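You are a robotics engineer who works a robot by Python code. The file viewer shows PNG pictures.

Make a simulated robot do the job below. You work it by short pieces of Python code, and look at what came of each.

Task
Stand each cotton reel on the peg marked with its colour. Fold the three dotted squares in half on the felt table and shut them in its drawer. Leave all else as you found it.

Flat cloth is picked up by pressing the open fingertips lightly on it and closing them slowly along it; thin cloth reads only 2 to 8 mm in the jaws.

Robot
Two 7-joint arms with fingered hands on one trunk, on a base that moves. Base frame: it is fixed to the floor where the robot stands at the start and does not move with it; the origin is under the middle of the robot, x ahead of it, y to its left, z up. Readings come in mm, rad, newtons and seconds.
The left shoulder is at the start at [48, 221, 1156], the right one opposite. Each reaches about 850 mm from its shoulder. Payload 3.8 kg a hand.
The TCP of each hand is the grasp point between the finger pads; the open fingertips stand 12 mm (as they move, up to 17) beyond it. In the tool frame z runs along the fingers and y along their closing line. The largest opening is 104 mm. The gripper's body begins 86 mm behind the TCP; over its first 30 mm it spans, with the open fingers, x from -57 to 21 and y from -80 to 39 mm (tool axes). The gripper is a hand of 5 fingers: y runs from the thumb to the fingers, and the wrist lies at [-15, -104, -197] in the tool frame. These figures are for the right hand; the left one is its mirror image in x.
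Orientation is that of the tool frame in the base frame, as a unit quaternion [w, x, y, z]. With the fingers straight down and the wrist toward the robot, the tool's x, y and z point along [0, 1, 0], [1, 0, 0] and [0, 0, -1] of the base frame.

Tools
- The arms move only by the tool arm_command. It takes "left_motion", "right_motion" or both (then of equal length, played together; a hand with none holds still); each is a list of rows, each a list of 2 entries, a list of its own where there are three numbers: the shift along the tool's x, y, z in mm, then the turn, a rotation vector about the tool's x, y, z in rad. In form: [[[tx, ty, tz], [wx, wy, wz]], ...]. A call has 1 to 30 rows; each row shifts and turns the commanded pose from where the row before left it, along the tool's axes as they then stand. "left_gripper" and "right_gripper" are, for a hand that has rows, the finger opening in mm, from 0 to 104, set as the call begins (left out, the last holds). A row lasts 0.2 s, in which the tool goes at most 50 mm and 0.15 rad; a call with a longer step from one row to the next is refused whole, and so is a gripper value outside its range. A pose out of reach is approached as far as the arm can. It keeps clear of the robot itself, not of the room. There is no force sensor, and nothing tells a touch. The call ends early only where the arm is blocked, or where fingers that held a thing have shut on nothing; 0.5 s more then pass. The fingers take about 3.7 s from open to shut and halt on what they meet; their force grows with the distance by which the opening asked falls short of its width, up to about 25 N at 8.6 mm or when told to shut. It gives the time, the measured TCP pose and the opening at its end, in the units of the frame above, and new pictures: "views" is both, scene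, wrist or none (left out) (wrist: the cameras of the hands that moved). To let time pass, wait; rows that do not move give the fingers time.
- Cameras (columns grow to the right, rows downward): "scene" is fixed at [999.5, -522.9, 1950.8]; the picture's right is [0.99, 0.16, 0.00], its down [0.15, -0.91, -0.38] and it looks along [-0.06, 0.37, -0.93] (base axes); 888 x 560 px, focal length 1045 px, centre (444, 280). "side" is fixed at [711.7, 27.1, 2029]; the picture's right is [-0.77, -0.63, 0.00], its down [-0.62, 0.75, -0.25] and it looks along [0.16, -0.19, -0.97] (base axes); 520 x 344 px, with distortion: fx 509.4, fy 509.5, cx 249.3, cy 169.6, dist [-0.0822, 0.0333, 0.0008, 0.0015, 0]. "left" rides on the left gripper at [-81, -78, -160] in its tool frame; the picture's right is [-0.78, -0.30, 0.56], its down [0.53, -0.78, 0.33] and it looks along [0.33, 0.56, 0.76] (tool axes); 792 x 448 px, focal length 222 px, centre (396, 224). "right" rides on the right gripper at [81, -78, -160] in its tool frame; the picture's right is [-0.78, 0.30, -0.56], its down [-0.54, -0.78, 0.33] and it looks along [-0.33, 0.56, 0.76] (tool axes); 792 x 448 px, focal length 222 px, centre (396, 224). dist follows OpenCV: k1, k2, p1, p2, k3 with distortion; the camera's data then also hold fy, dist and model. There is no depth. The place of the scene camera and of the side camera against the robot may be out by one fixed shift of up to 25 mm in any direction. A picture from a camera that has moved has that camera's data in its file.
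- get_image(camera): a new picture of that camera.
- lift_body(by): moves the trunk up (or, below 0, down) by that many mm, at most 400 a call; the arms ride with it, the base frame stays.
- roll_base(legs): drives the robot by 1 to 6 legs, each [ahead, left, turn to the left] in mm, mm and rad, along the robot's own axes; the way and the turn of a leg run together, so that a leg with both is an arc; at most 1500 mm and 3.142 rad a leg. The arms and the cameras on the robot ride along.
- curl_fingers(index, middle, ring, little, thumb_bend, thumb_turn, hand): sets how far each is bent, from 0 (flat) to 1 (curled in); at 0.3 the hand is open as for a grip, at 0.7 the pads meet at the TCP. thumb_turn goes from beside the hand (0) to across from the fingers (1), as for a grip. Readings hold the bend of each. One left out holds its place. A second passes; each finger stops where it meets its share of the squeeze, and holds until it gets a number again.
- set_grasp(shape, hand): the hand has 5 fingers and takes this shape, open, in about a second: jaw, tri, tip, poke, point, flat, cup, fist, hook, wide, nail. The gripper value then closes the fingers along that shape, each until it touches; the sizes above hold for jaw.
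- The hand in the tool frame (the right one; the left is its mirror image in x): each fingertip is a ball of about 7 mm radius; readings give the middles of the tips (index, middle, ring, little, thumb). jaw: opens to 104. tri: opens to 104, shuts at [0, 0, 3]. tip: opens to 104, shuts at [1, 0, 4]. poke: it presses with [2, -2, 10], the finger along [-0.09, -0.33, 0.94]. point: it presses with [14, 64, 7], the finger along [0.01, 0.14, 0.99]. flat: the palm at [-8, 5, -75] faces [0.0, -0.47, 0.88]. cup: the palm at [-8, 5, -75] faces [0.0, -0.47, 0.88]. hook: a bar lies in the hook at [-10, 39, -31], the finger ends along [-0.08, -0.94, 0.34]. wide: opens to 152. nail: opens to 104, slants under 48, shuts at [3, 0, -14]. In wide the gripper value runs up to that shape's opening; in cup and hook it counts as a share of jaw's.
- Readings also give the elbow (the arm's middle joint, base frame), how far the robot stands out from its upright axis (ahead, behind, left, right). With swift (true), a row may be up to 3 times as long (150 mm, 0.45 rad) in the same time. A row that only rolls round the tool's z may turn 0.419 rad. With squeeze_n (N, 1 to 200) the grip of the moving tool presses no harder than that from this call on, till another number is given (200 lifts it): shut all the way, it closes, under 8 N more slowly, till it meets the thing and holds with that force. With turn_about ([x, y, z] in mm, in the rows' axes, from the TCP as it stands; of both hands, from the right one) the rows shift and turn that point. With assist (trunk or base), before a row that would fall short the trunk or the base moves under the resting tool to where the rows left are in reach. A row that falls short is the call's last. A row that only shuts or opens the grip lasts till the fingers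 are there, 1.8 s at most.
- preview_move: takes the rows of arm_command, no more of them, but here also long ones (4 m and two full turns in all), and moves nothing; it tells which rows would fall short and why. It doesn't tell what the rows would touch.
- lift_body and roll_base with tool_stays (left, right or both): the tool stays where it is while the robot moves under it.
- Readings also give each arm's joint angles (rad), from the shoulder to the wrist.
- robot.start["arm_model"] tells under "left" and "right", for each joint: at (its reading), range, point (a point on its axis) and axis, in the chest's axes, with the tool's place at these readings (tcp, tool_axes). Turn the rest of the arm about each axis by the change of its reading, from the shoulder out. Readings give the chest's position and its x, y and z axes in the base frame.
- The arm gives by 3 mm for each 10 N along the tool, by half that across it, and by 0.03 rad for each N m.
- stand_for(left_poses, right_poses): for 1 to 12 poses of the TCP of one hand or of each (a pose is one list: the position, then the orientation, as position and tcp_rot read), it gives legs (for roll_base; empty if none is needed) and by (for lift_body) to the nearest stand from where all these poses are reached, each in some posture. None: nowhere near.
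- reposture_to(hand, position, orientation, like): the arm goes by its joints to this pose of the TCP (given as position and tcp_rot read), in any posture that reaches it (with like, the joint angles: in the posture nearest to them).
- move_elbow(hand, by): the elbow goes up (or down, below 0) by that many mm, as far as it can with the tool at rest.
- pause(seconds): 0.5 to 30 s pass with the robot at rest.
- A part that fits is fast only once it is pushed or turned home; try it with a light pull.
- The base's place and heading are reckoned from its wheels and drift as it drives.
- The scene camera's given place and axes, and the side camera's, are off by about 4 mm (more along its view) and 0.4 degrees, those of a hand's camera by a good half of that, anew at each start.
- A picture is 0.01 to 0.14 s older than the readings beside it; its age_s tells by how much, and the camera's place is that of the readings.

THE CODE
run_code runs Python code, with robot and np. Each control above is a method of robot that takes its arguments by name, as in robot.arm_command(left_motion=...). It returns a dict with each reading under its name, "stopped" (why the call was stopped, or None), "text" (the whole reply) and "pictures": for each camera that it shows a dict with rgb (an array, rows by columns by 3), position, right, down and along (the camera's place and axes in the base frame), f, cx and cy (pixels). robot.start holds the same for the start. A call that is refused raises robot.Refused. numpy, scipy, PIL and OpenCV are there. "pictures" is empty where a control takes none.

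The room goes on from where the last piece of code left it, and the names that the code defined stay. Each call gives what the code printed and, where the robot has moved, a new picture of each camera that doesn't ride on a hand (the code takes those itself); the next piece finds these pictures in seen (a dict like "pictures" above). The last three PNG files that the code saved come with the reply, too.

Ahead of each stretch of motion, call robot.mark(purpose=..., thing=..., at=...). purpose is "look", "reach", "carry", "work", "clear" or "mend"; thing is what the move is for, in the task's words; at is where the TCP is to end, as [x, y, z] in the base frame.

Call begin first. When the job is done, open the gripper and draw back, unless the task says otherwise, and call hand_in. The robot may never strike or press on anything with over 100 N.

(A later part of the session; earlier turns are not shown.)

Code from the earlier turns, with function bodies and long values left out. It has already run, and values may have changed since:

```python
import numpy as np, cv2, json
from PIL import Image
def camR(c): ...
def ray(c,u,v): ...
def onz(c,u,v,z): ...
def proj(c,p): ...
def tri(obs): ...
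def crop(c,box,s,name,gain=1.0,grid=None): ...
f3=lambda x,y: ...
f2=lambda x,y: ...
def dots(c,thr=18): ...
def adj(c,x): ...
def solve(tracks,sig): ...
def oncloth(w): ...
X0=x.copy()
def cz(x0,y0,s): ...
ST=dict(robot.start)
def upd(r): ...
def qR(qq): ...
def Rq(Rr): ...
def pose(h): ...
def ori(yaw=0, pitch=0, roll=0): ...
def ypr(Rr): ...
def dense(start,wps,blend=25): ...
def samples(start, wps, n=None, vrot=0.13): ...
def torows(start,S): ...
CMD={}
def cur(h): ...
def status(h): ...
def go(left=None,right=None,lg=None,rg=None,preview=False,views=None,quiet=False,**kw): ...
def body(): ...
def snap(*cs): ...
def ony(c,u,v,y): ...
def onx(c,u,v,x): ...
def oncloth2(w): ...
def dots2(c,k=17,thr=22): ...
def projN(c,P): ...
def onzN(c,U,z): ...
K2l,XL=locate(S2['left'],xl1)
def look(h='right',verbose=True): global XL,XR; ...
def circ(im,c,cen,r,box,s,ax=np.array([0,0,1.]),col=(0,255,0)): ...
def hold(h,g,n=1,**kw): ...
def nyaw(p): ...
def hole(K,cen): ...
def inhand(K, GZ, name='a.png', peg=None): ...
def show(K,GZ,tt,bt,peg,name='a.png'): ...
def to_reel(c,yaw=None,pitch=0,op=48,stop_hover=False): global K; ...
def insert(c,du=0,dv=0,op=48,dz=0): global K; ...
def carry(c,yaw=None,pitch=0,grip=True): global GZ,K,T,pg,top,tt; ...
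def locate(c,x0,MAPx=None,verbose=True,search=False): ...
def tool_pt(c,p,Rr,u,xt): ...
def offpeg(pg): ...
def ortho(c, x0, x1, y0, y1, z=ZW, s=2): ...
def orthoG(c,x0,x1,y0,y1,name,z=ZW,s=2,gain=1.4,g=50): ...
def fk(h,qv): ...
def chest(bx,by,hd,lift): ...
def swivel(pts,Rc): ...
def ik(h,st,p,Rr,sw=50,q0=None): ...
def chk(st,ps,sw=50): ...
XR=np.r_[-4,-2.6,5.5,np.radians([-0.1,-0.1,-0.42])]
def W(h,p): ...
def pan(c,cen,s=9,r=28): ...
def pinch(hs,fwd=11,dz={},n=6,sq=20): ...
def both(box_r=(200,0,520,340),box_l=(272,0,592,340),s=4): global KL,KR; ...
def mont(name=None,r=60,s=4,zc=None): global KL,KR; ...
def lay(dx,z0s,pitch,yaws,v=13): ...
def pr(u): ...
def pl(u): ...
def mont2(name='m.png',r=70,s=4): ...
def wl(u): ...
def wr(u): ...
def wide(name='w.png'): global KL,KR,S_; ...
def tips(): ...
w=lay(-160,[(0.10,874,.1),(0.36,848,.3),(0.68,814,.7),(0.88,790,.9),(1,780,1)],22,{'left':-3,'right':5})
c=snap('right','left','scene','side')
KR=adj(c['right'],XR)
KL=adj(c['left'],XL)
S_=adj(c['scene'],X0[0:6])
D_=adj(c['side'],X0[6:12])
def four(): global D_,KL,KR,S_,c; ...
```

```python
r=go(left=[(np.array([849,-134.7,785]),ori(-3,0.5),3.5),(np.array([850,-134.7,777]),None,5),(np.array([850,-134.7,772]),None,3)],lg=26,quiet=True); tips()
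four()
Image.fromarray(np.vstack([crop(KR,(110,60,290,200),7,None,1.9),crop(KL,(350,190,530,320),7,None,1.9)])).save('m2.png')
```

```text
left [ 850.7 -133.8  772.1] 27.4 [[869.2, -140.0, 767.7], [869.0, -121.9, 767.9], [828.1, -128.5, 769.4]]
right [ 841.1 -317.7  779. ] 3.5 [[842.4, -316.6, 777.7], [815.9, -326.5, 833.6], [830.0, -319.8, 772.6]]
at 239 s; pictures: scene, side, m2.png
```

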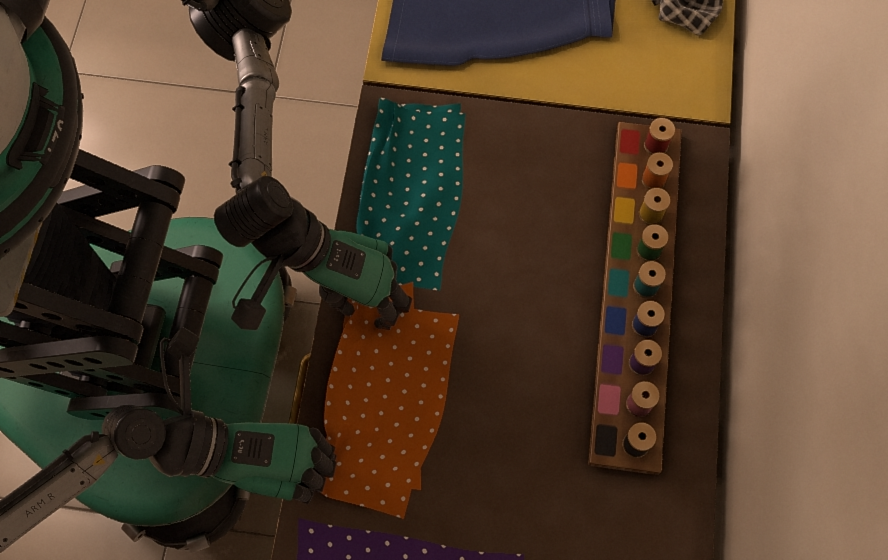

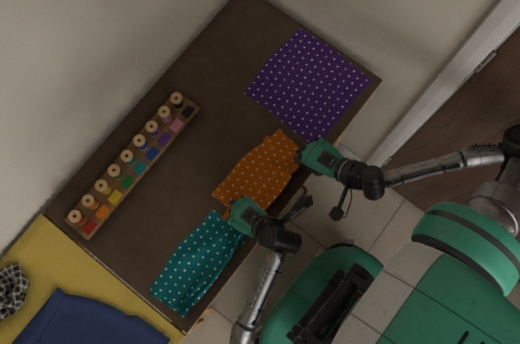

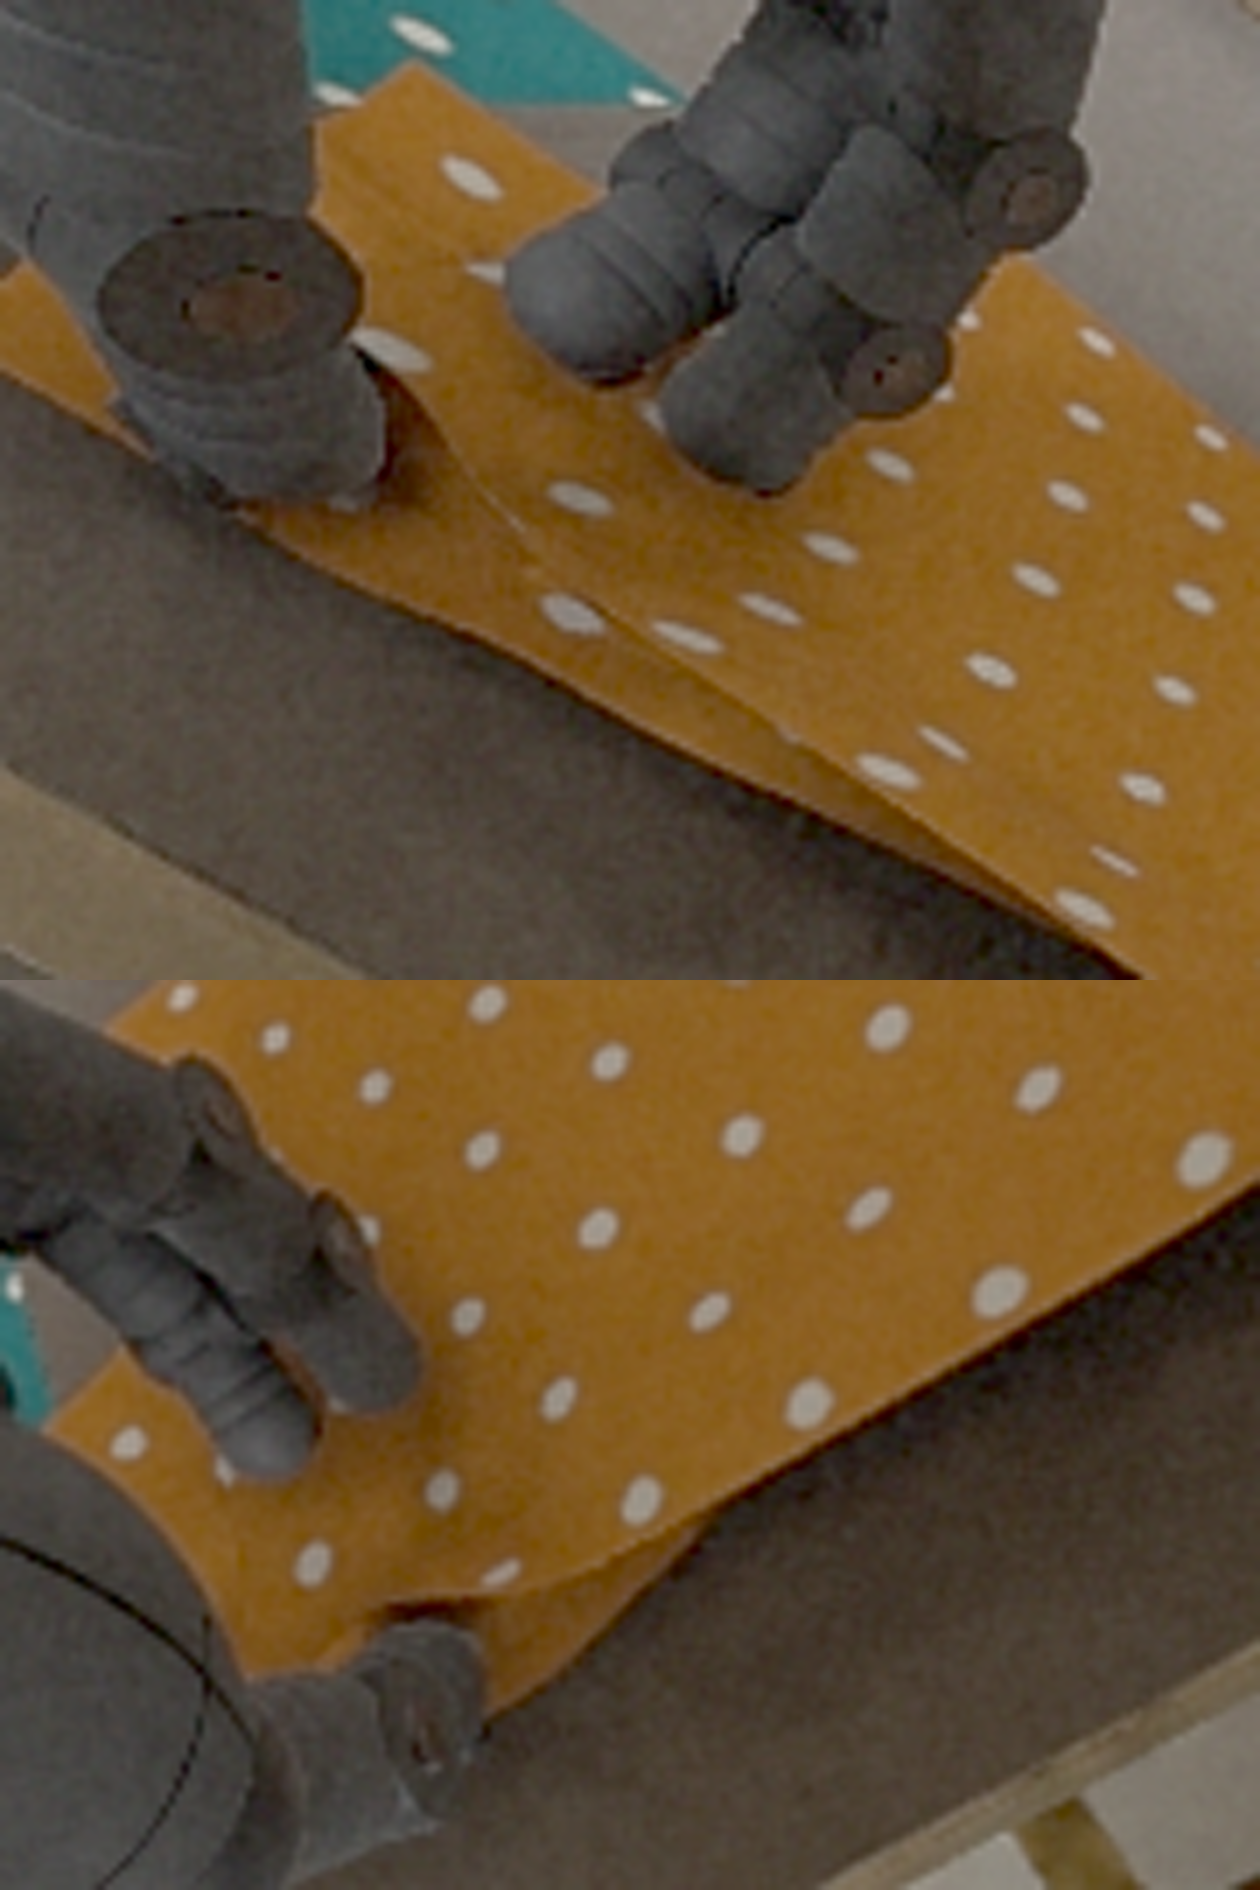

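```python
r=go(left=[(np.array([847.6,-134.6,771]),None,3),(np.array([839,-134.2,771]),None,2.3)],lg=0,quiet=True,squeeze_n=9); tips()
four()
Image.fromarray(np.vstack([crop(KR,(110,60,290,200),7,None,1.9),crop(KL,(350,190,530,320),7,None,1.9)])).save('m2.png')
orthoG(S_,780,1000,-400,-60,'m.png',s=3,g=20);
```

```text
left [ 840.8 -133.7  773.5] 0.0 [[841.6, -139.2, 769.2], [844.7, -122.5, 768.5], [829.5, -129.9, 769.3]]
right [ 840.9 -317.7  779. ] 3.5 [[842.2, -316.6, 777.7], [815.7, -326.5, 833.6], [829.8, -319.8, 772.6]]
at 241 s; pictures: scene, side, m2.png, m.png
```

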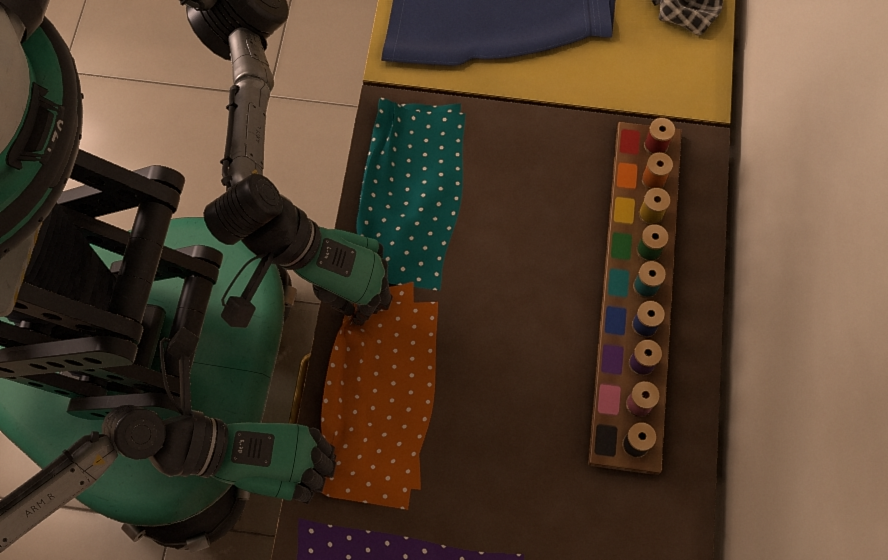

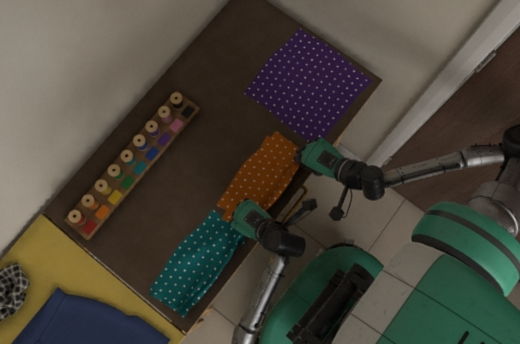

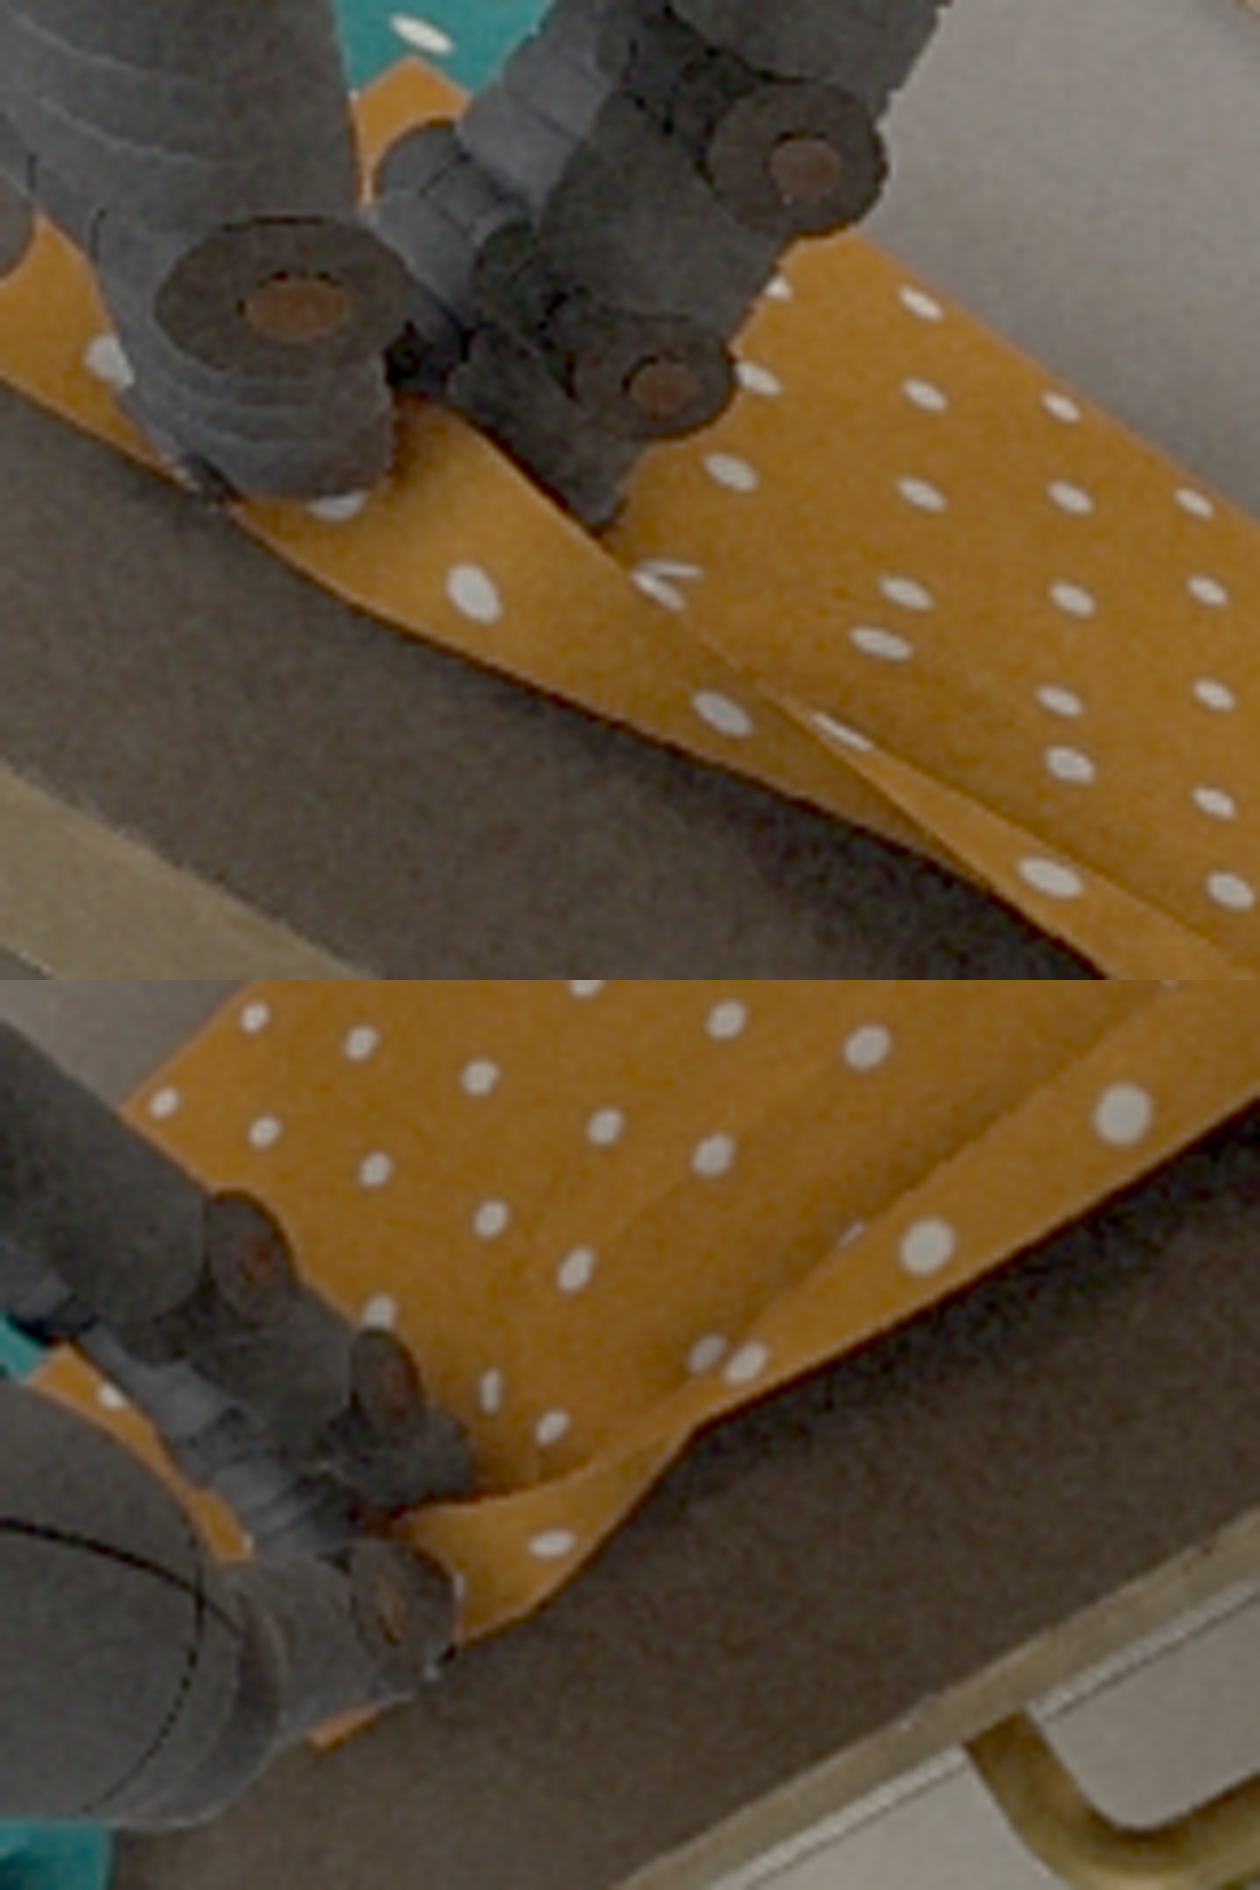

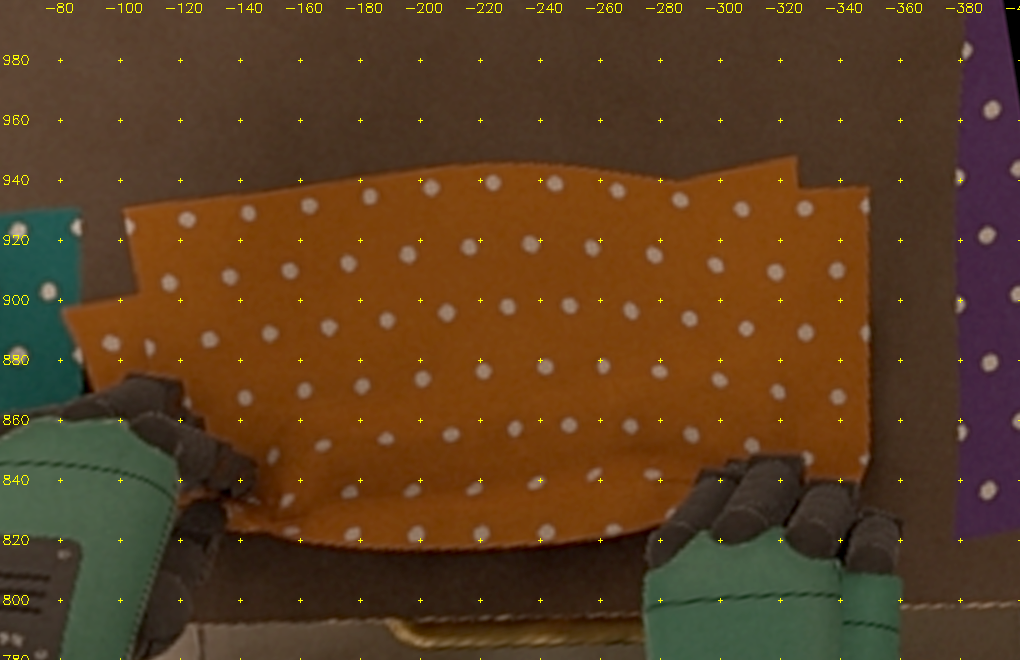

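```python
CMD.pop('left',None)
robot.mark(purpose='mend',thing='orange dotted square',at=[960,-133,899])
r=go(left=[(np.array([844,-133.5,790]),ori(-3,1),6),(np.array([852,-133.5,806]),ori(-3,1),9)],
     right=[(np.array([844,-318,792]),ori(5,16),6),(np.array([852,-318,806]),ori(5,10),9)],quiet=True); tips()
four()
Image.fromarray(np.vstack([crop(KL,(300,40,700,330),3,None,1.6),crop(KR,(92,40,492,330),3,None,1.6)])).save('w.png')
```

```text
left [ 851.6 -133.7  803.2] 0.0 [[850.4, -139.8, 798.9], [854.4, -122.8, 799.2], [840.3, -129.9, 799.0]]
right [ 852.7 -318.5  804.5] 3.5 [[853.6, -317.3, 802.4], [839.3, -328.0, 862.4], [840.5, -320.6, 799.9]]
at 242 s; pictures: scene, side, w.png
```

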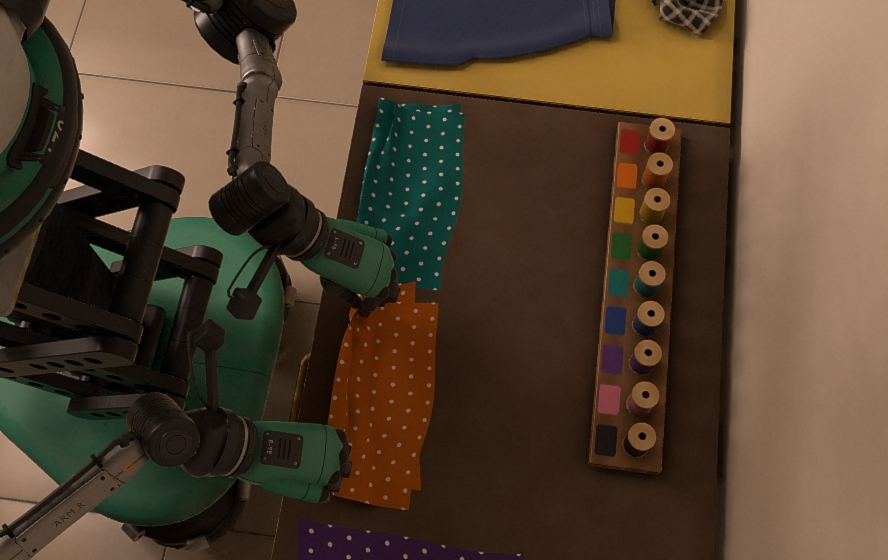

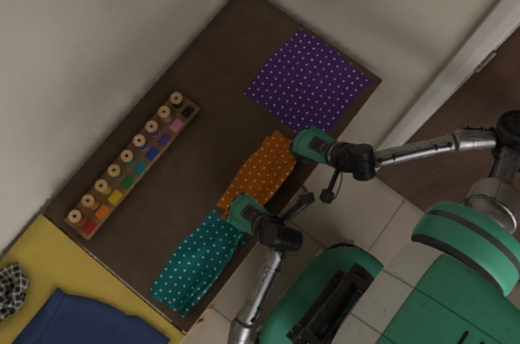

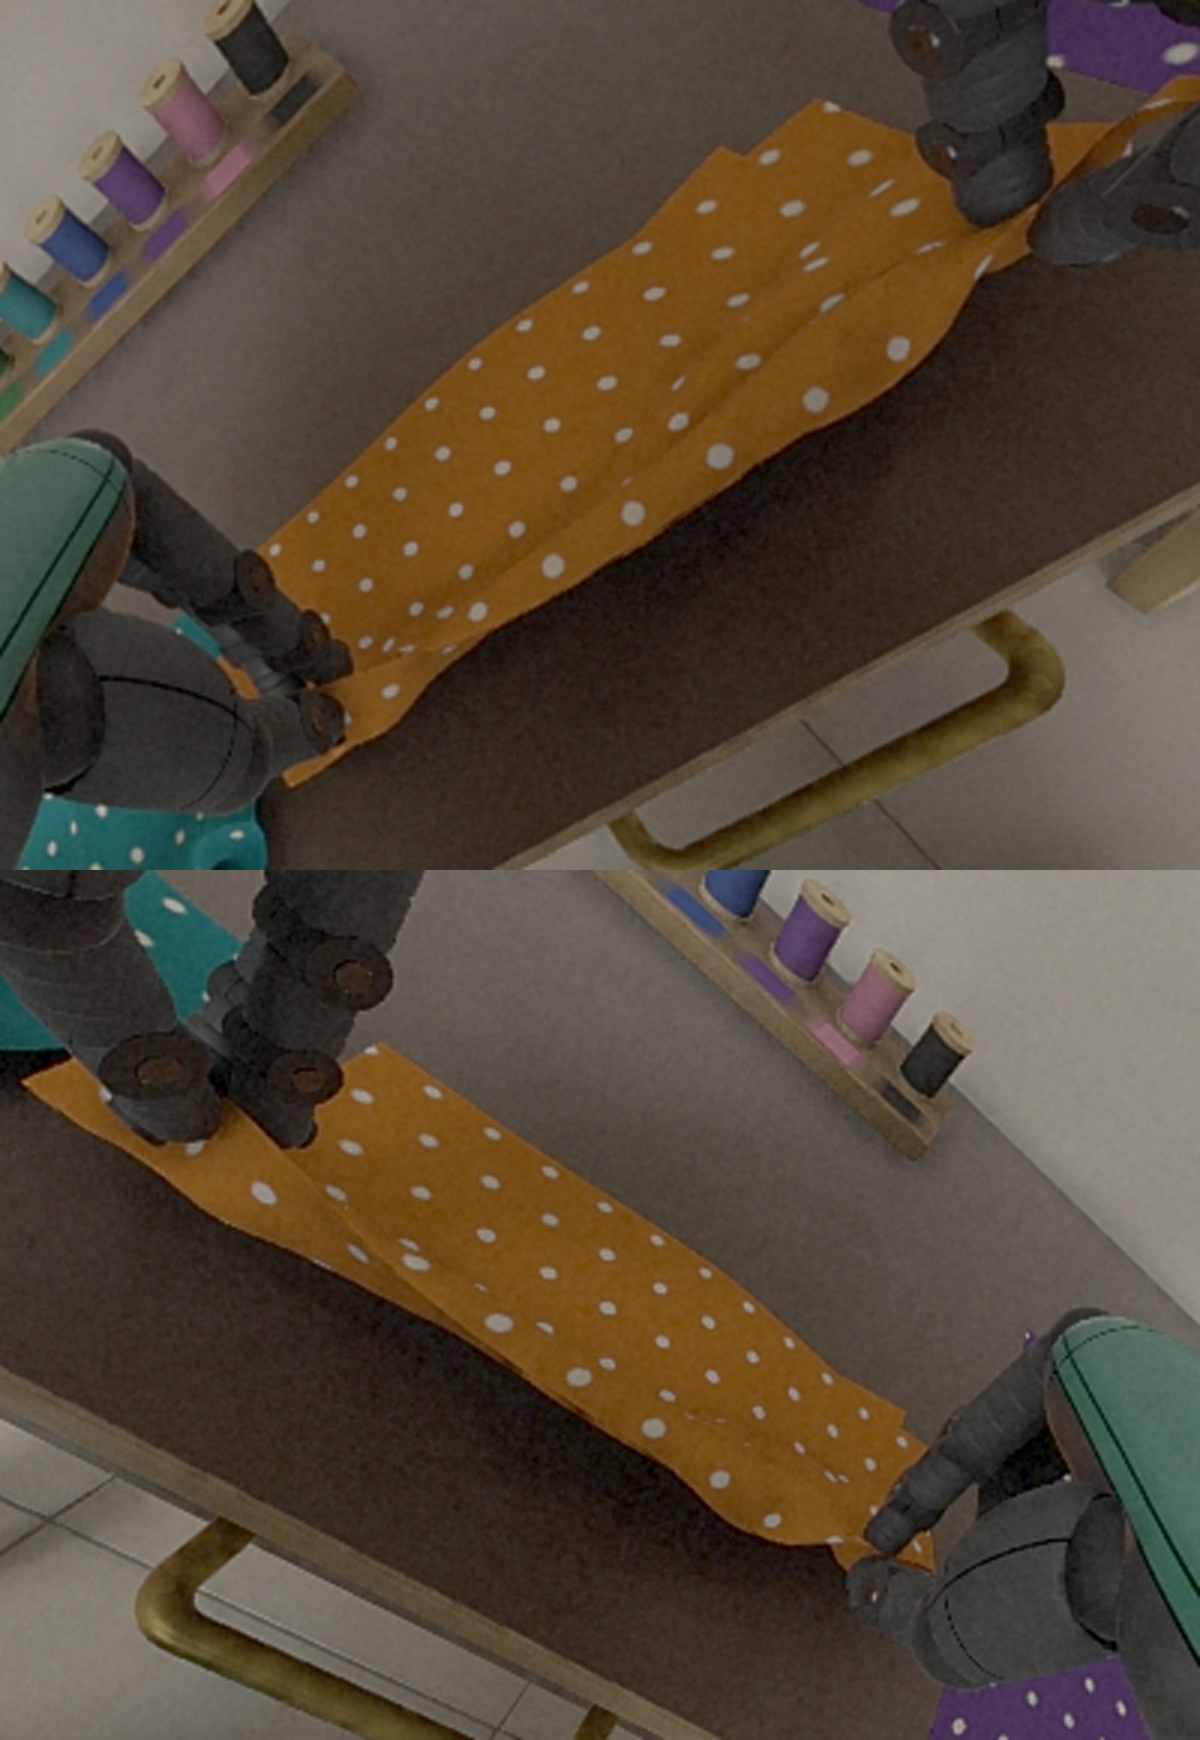

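```python
r=go(left=[(np.array([890,-136,860]),ori(-3,0),18),(np.array([950,-138,897]),None,18),(np.array([1000,-138,901]),None,14)],
     right=[(np.array([890,-322,860]),ori(5,3),18),(np.array([950,-325,897]),ori(5,0),18),(np.array([1000,-325,901]),None,14)],quiet=True); tips()
four()
Image.fromarray(np.vstack([crop(KL,(300,40,720,330),3,None,1.6),crop(KR,(72,40,492,330),3,None,1.6)])).save('w.png')
if ST['right_finger_gap']>1.5:
    robot.mark(purpose='work',thing='orange dotted square',at=[845,-138,780])
    w=lay(-158,[(0.10,874,.1),(0.36,846,.3),(0.66,812,.7),(0.86,789,.9),(1,779,1)],22,{'left':-3,'right':5})
    r=go(**w,quiet=True); tips(); four()
    Image.fromarray(np.vstack([orthoG(S_,780,1010,-400,-60,None,s=3,g=20),orthoG(D_,780,1010,-400,-60,None,s=3,g=20)])).save('m.png')
```

```text
left [1000.9 -137.4  897.3] 0.0 [[999.6, -143.5, 893.0], [1003.7, -126.4, 893.2], [989.6, -133.6, 893.3]]
right [1000.6 -324.8  899.2] 3.5 [[1001.1, -323.7, 896.4], [997.2, -333.6, 958.2], [987.7, -326.9, 896.3]]
left [ 841.7 -137.7  776.9] 0.0 [[842.0, -143.9, 773.1], [845.7, -126.8, 774.8], [832.5, -133.9, 769.6]]
right [ 842.5 -324.5  777.4] 3.5 [[843.8, -323.4, 776.1], [817.3, -333.0, 832.0], [831.4, -326.7, 771.0]]
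at 250 s; pictures: scene, side, w.png, m.png
```

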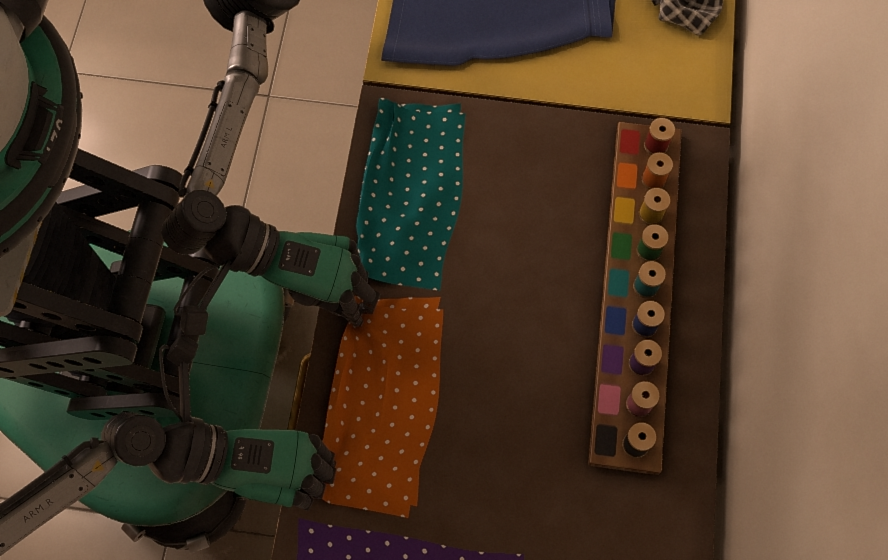

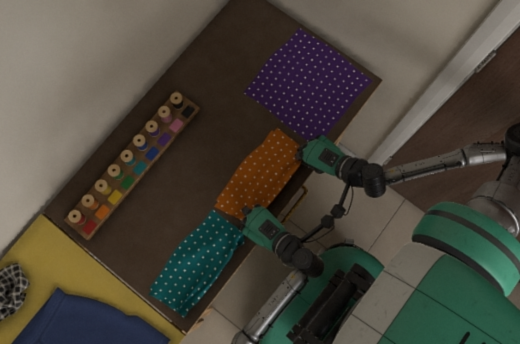

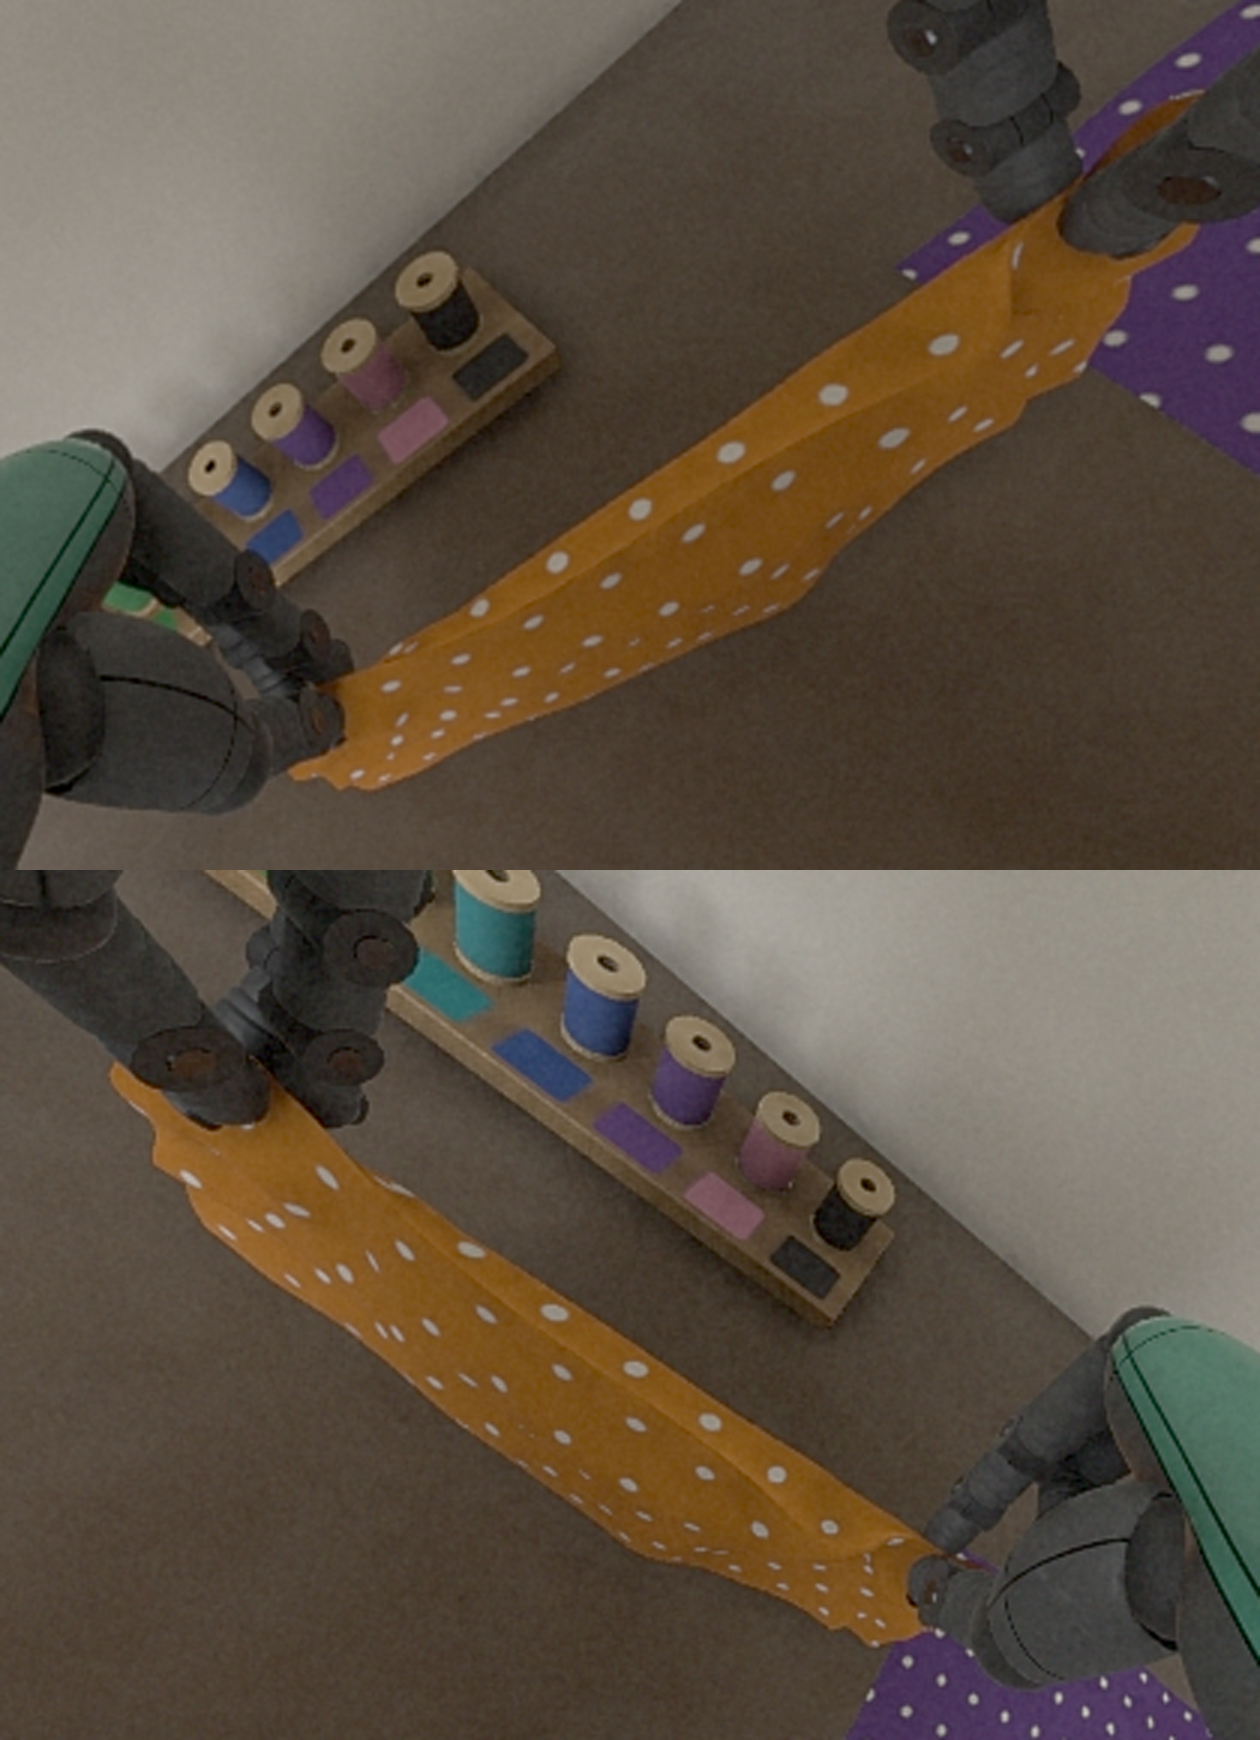

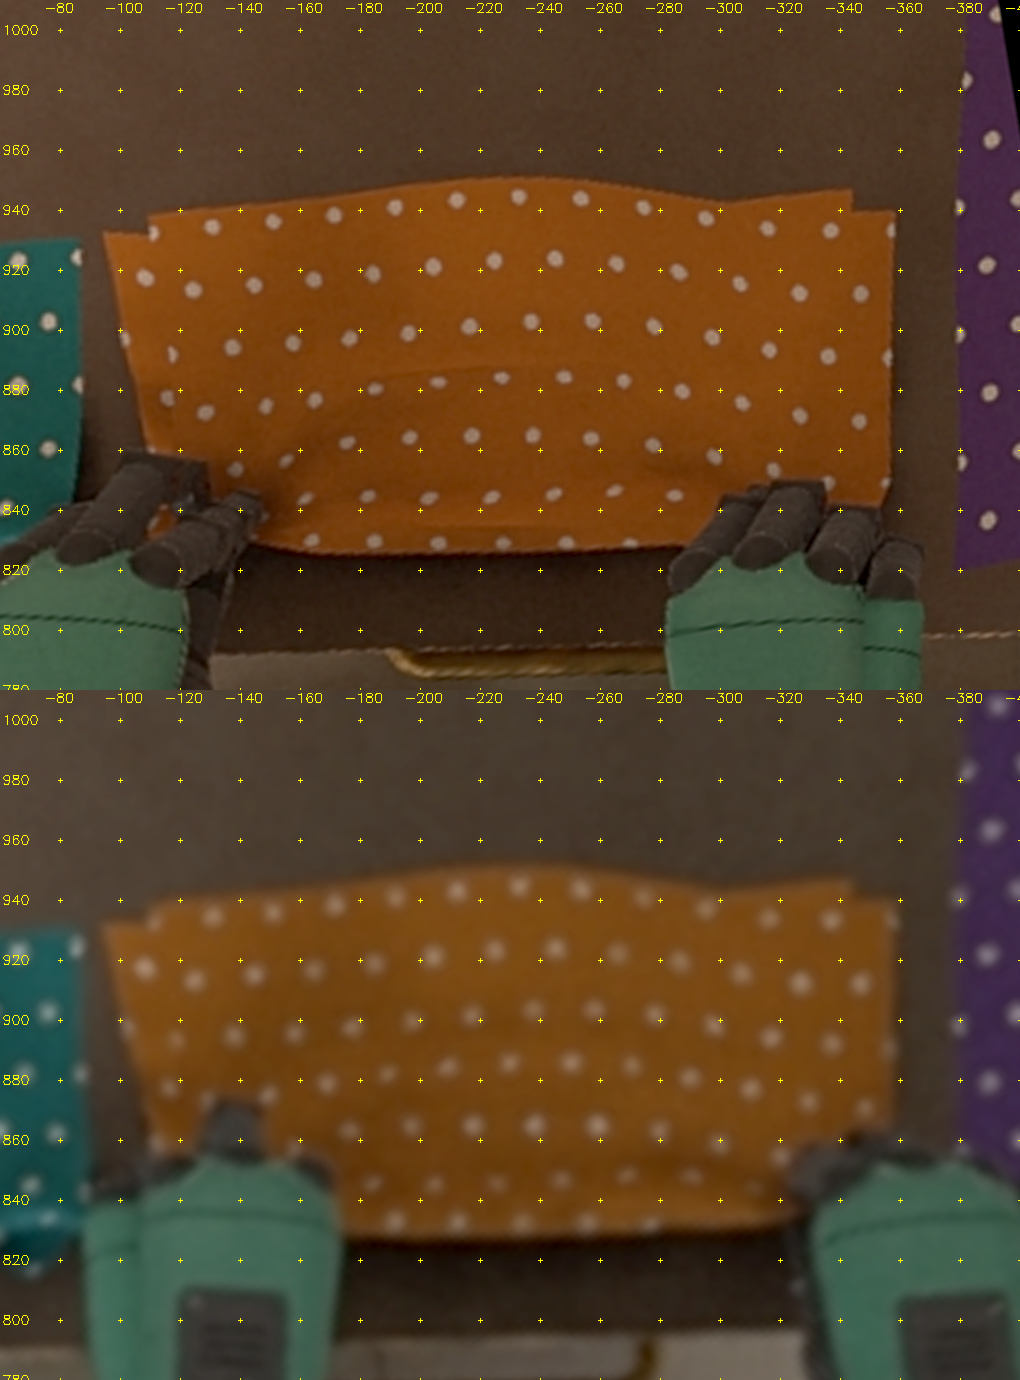

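```python
robot.mark(purpose='clear',thing='orange dotted square',at=[815,-138,850])
pL=cur('left')[0]; pR=cur('right')[0]
r=go(left=[(pL+[-6,0,0],None,2),(pL+[-24,0,3],None,6),(pL+[-30,0,30],None,14),(np.array([820,-138,850]),ori(-3,5),22)],
     right=[(pR+[-6,0,0],None,2),(pR+[-24,0,2],None,6),(pR+[-30,0,30],None,14),(np.array([820,-325,850]),ori(8,5),22)],lg=64,rg=64,quiet=True); tips()
four()
Image.fromarray(np.vstack([orthoG(S_,780,1100,-660,-60,None,s=2.4,g=20),orthoG(D_,780,1100,-660,-60,None,s=2.4,g=20)])).save('m.png')
for st in[(450,-170,-22,-40),(430,-200,-20,-40)]:
    chk(st,[('pinch','left',(952,-408,771),-18),('pinch','right',(960,-584,771),-4),('hang','left',(1005,-408,900),-18),('hang','right',(1005,-584,900),-4),('lay','left',(850,-408,779),(-18,22)),('lay','right',(850,-584,779),(-4,22))],35)
print(body())
```

```text
left [ 813.3 -138.2  799.6] 65.3 [[848.4, -145.0, 809.8], [849.6, -127.5, 810.9], [775.8, -132.3, 782.1]]
right [ 817.  -325.4  787.2] 65.8 [[851.5, -322.6, 797.7], [794.1, -334.6, 830.2], [778.1, -329.3, 769.3]]
stand (450, -170, -22, -40)
  pinch   l err 0 d 478 sw 35 elbow [778. -52. 890.] q [0.85, 0.12, -0.92, 1.59, 0.06, -1.54, 0.98]
  pinch   r err 0 d 489 sw 35 elbow [ 535. -568.  895.] q [0.74, 0.45, -0.41, 1.53, 0.58, -1.23, 0.05]
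  hang    l err 0 d 489 sw 35 elbow [818. -83. 946.] q [1.1, 0.06, -0.77, 1.53, 0.2, -1.71, 0.82]
  hang    r err 0 d 510 sw 35 elbow [ 602. -581.  958.] q [1.08, 0.41, -0.47, 1.42, 0.66, -1.43, 0.09]
  lay     l err 0 d 410 sw 35 elbow [742. -22. 858.] q [0.7, 0.18, -1.27, 1.9, -0.46, -1.62, 1.28]
  lay     r err 0 d 365 sw 35 elbow [ 362. -530.  855.] q [0.02, 0.52, 0.01, 2.09, 0.61, -0.83, -0.08]
stand (430, -200, -20, -40)
  pinch   l err 0 d 474 sw 35 elbow [755. -59. 888.] q [0.84, 0.16, -0.89, 1.61, 0.09, -1.5, 0.91]
  pinch   r err 0 d 489 sw 35 elbow [ 534. -591.  894.] q [0.75, 0.43, -0.44, 1.53, 0.53, -1.23, 0.12]
  hang    l err 0 d 488 sw 35 elbow [798. -91. 946.] q [1.09, 0.09, -0.74, 1.53, 0.23, -1.68, 0.76]
  hang    r err 0 d 511 sw 35 elbow [ 601. -600.  958.] q [1.09, 0.38, -0.49, 1.41, 0.62, -1.44, 0.14]
  lay     l err 0 d 396 sw 35 elbow [716. -19. 857.] q [0.66, 0.25, -1.22, 1.96, -0.45, -1.55, 1.23]
  lay     r err 0 d 359 sw 35 elbow [ 357. -564.  855.] q [0.04, 0.53, -0.06, 2.11, 0.48, -0.83, 0.06]
{'time_s': 252.0, 'robot x, y, heading': [414.4, -91.6, -0.001], 'stands out': [460.0, 390.0, 360.0, 580.0], 'chest position': [435.8, -90.3, 1116.7], 'chest axes': [[0.983, 0.0019, -0.1836], [-0.0019, 1.0, 0.0002], [0.1836, 0.0002, 0.983]], 'trunk travel left (down, up)': [-191.0, 265.0]}
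None
at 252 s; pictures: scene, side, m.png
```

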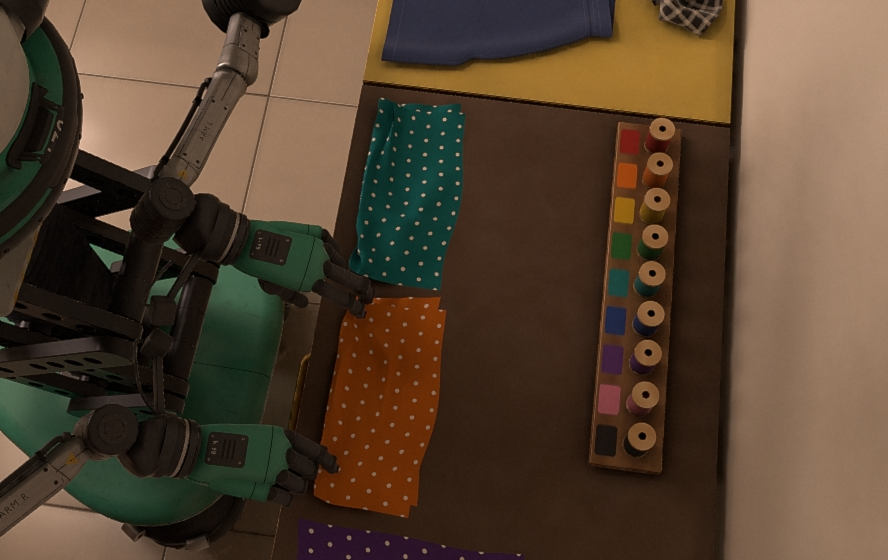

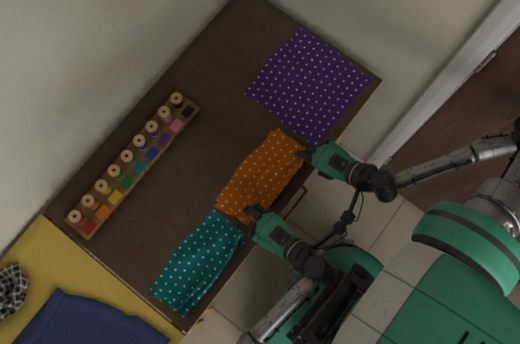

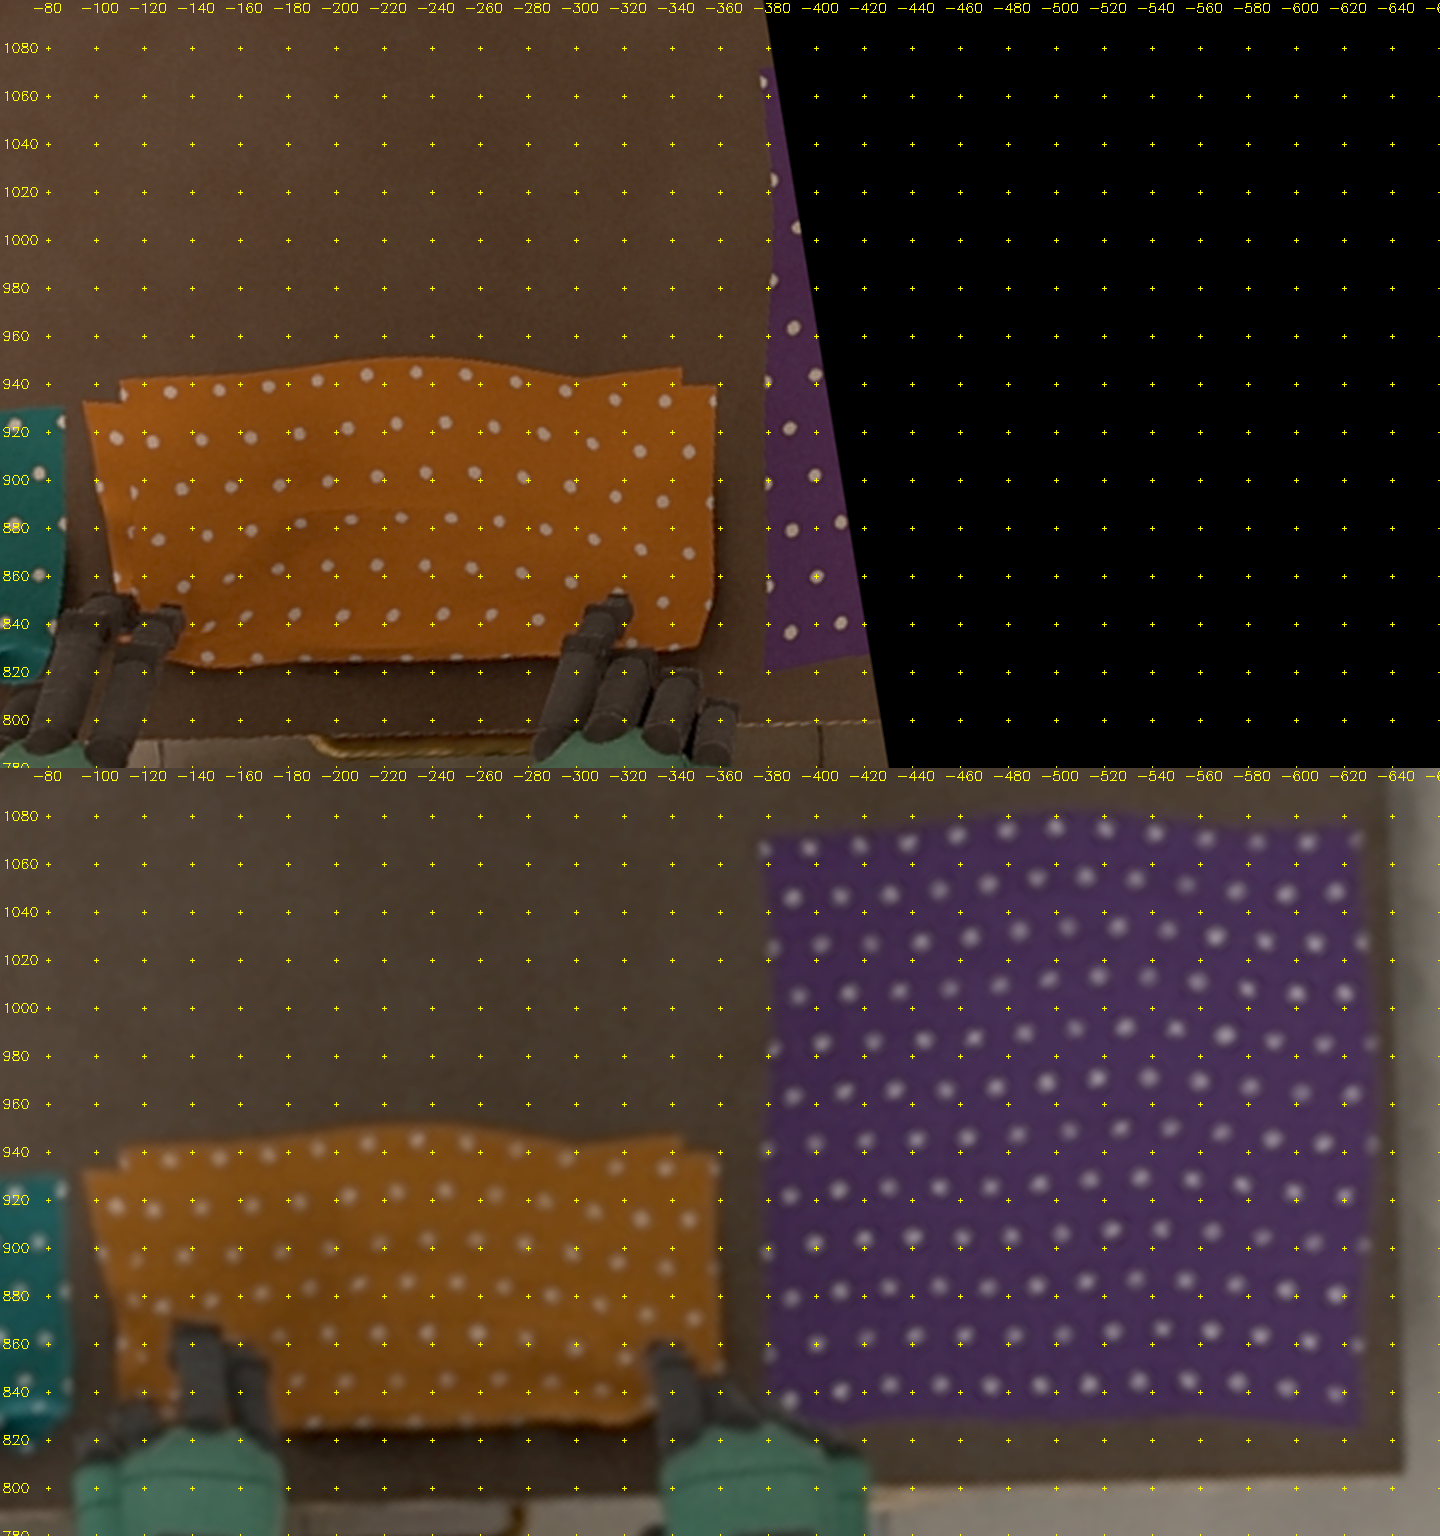

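```python
print(r['text'])
CMD.clear()
pL=cur('left')[0]; pR=cur('right')[0]
go(left=[(pL+[8,0,25],ori(-3,16),14),(np.array([850,-138,860]),ori(-3,3),22)],right=[(pR+[8,0,25],ori(5,16),14),(np.array([850,-325,860]),ori(12,3),22)],preview=True);
```

```text
time_s: 252.0
left_position: [813.3, -138.2, 799.6]
left_tcp_rot: [0.129, 0.714, 0.675, 0.135]
left_finger_gap: 65.3
left_shape: tri
left_bend: [0.45, 0.45, 0.95, 0.96, 0.45, 0.99]
left_fingertips: [[-8.4, 38.5, 4.0], [9.2, 39.0, 3.4], [25.2, -6.6, -55.5], [35.1, -8.1, -61.6], [0.0, -39.8, 3.1]]
left_joint angles: [0.874, 0.365, -1.489, 2.173, -0.302, -1.738, 1.384]
left_elbow: [657.0, 208.0, 893.0]
right_position: [817.0, -325.4, 787.2]
right_tcp_rot: [0.14, 0.663, 0.725, 0.128]
right_finger_gap: 65.8
right_shape: tip
right_bend: [0.45, 0.93, 0.95, 0.96, 0.44, 1.0]
right_fingertips: [[-0.1, 38.9, 4.2], [-8.4, -3.2, -47.3], [-25.2, -7.1, -56.0], [-36.4, -8.5, -61.0], [0.3, -40.1, 3.3]]
right_joint angles: [-0.478, 1.395, -0.106, 2.512, -0.278, -0.887, 1.487]
right_elbow: [465.9, -598.1, 1048.8]
right hand out of reach, approached as far as the arm can: row 8 (row 8: joint 4 at its end (1 is at the shoulder); short by 13.0 mm and 0.0 rad)
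left joints allow a turn about the tool's z of: [5.061, -1.047]
right joints allow a turn about the tool's z of: [0.0, -0.698]
trunk travel left (down, up): [-191.0, 265.0]
robot x, y, heading: [414.4, -91.6, -0.001]
stands out: [460.0, 390.0, 360.0, 580.0]
chest position: [435.8, -90.3, 1116.7]
chest axes: [[0.983, 0.0019, -0.1836], [-0.0019, 1.0, 0.0002], [0.1836, 0.0002, 0.983]]
5 rows; right hand would fall short: row 1, 2, 3 (row 1: joint 4 at its end (1 is at the shoulder); short by 10.0 mm and 0.035 rad; another posture of the arm reaches the last pose; with assist the robot looks for a place from which the rows are in reach)
left fingertips at the last pose, as now bent (base frame): [[889.0, -147.0, 858.0], [890.0, -130.0, 858.0], [841.0, -112.0, 915.0], [841.0, -101.0, 921.0], [810.0, -136.0, 855.0]]
right fingertips at the last pose, as now bent (base frame): [[889.0, -317.0, 859.0], [847.0, -335.0, 907.0], [846.0, -352.0, 916.0], [847.0, -364.0, 921.0], [811.0, -334.0, 855.0]]
at 252 s; pictures: scene, side
```

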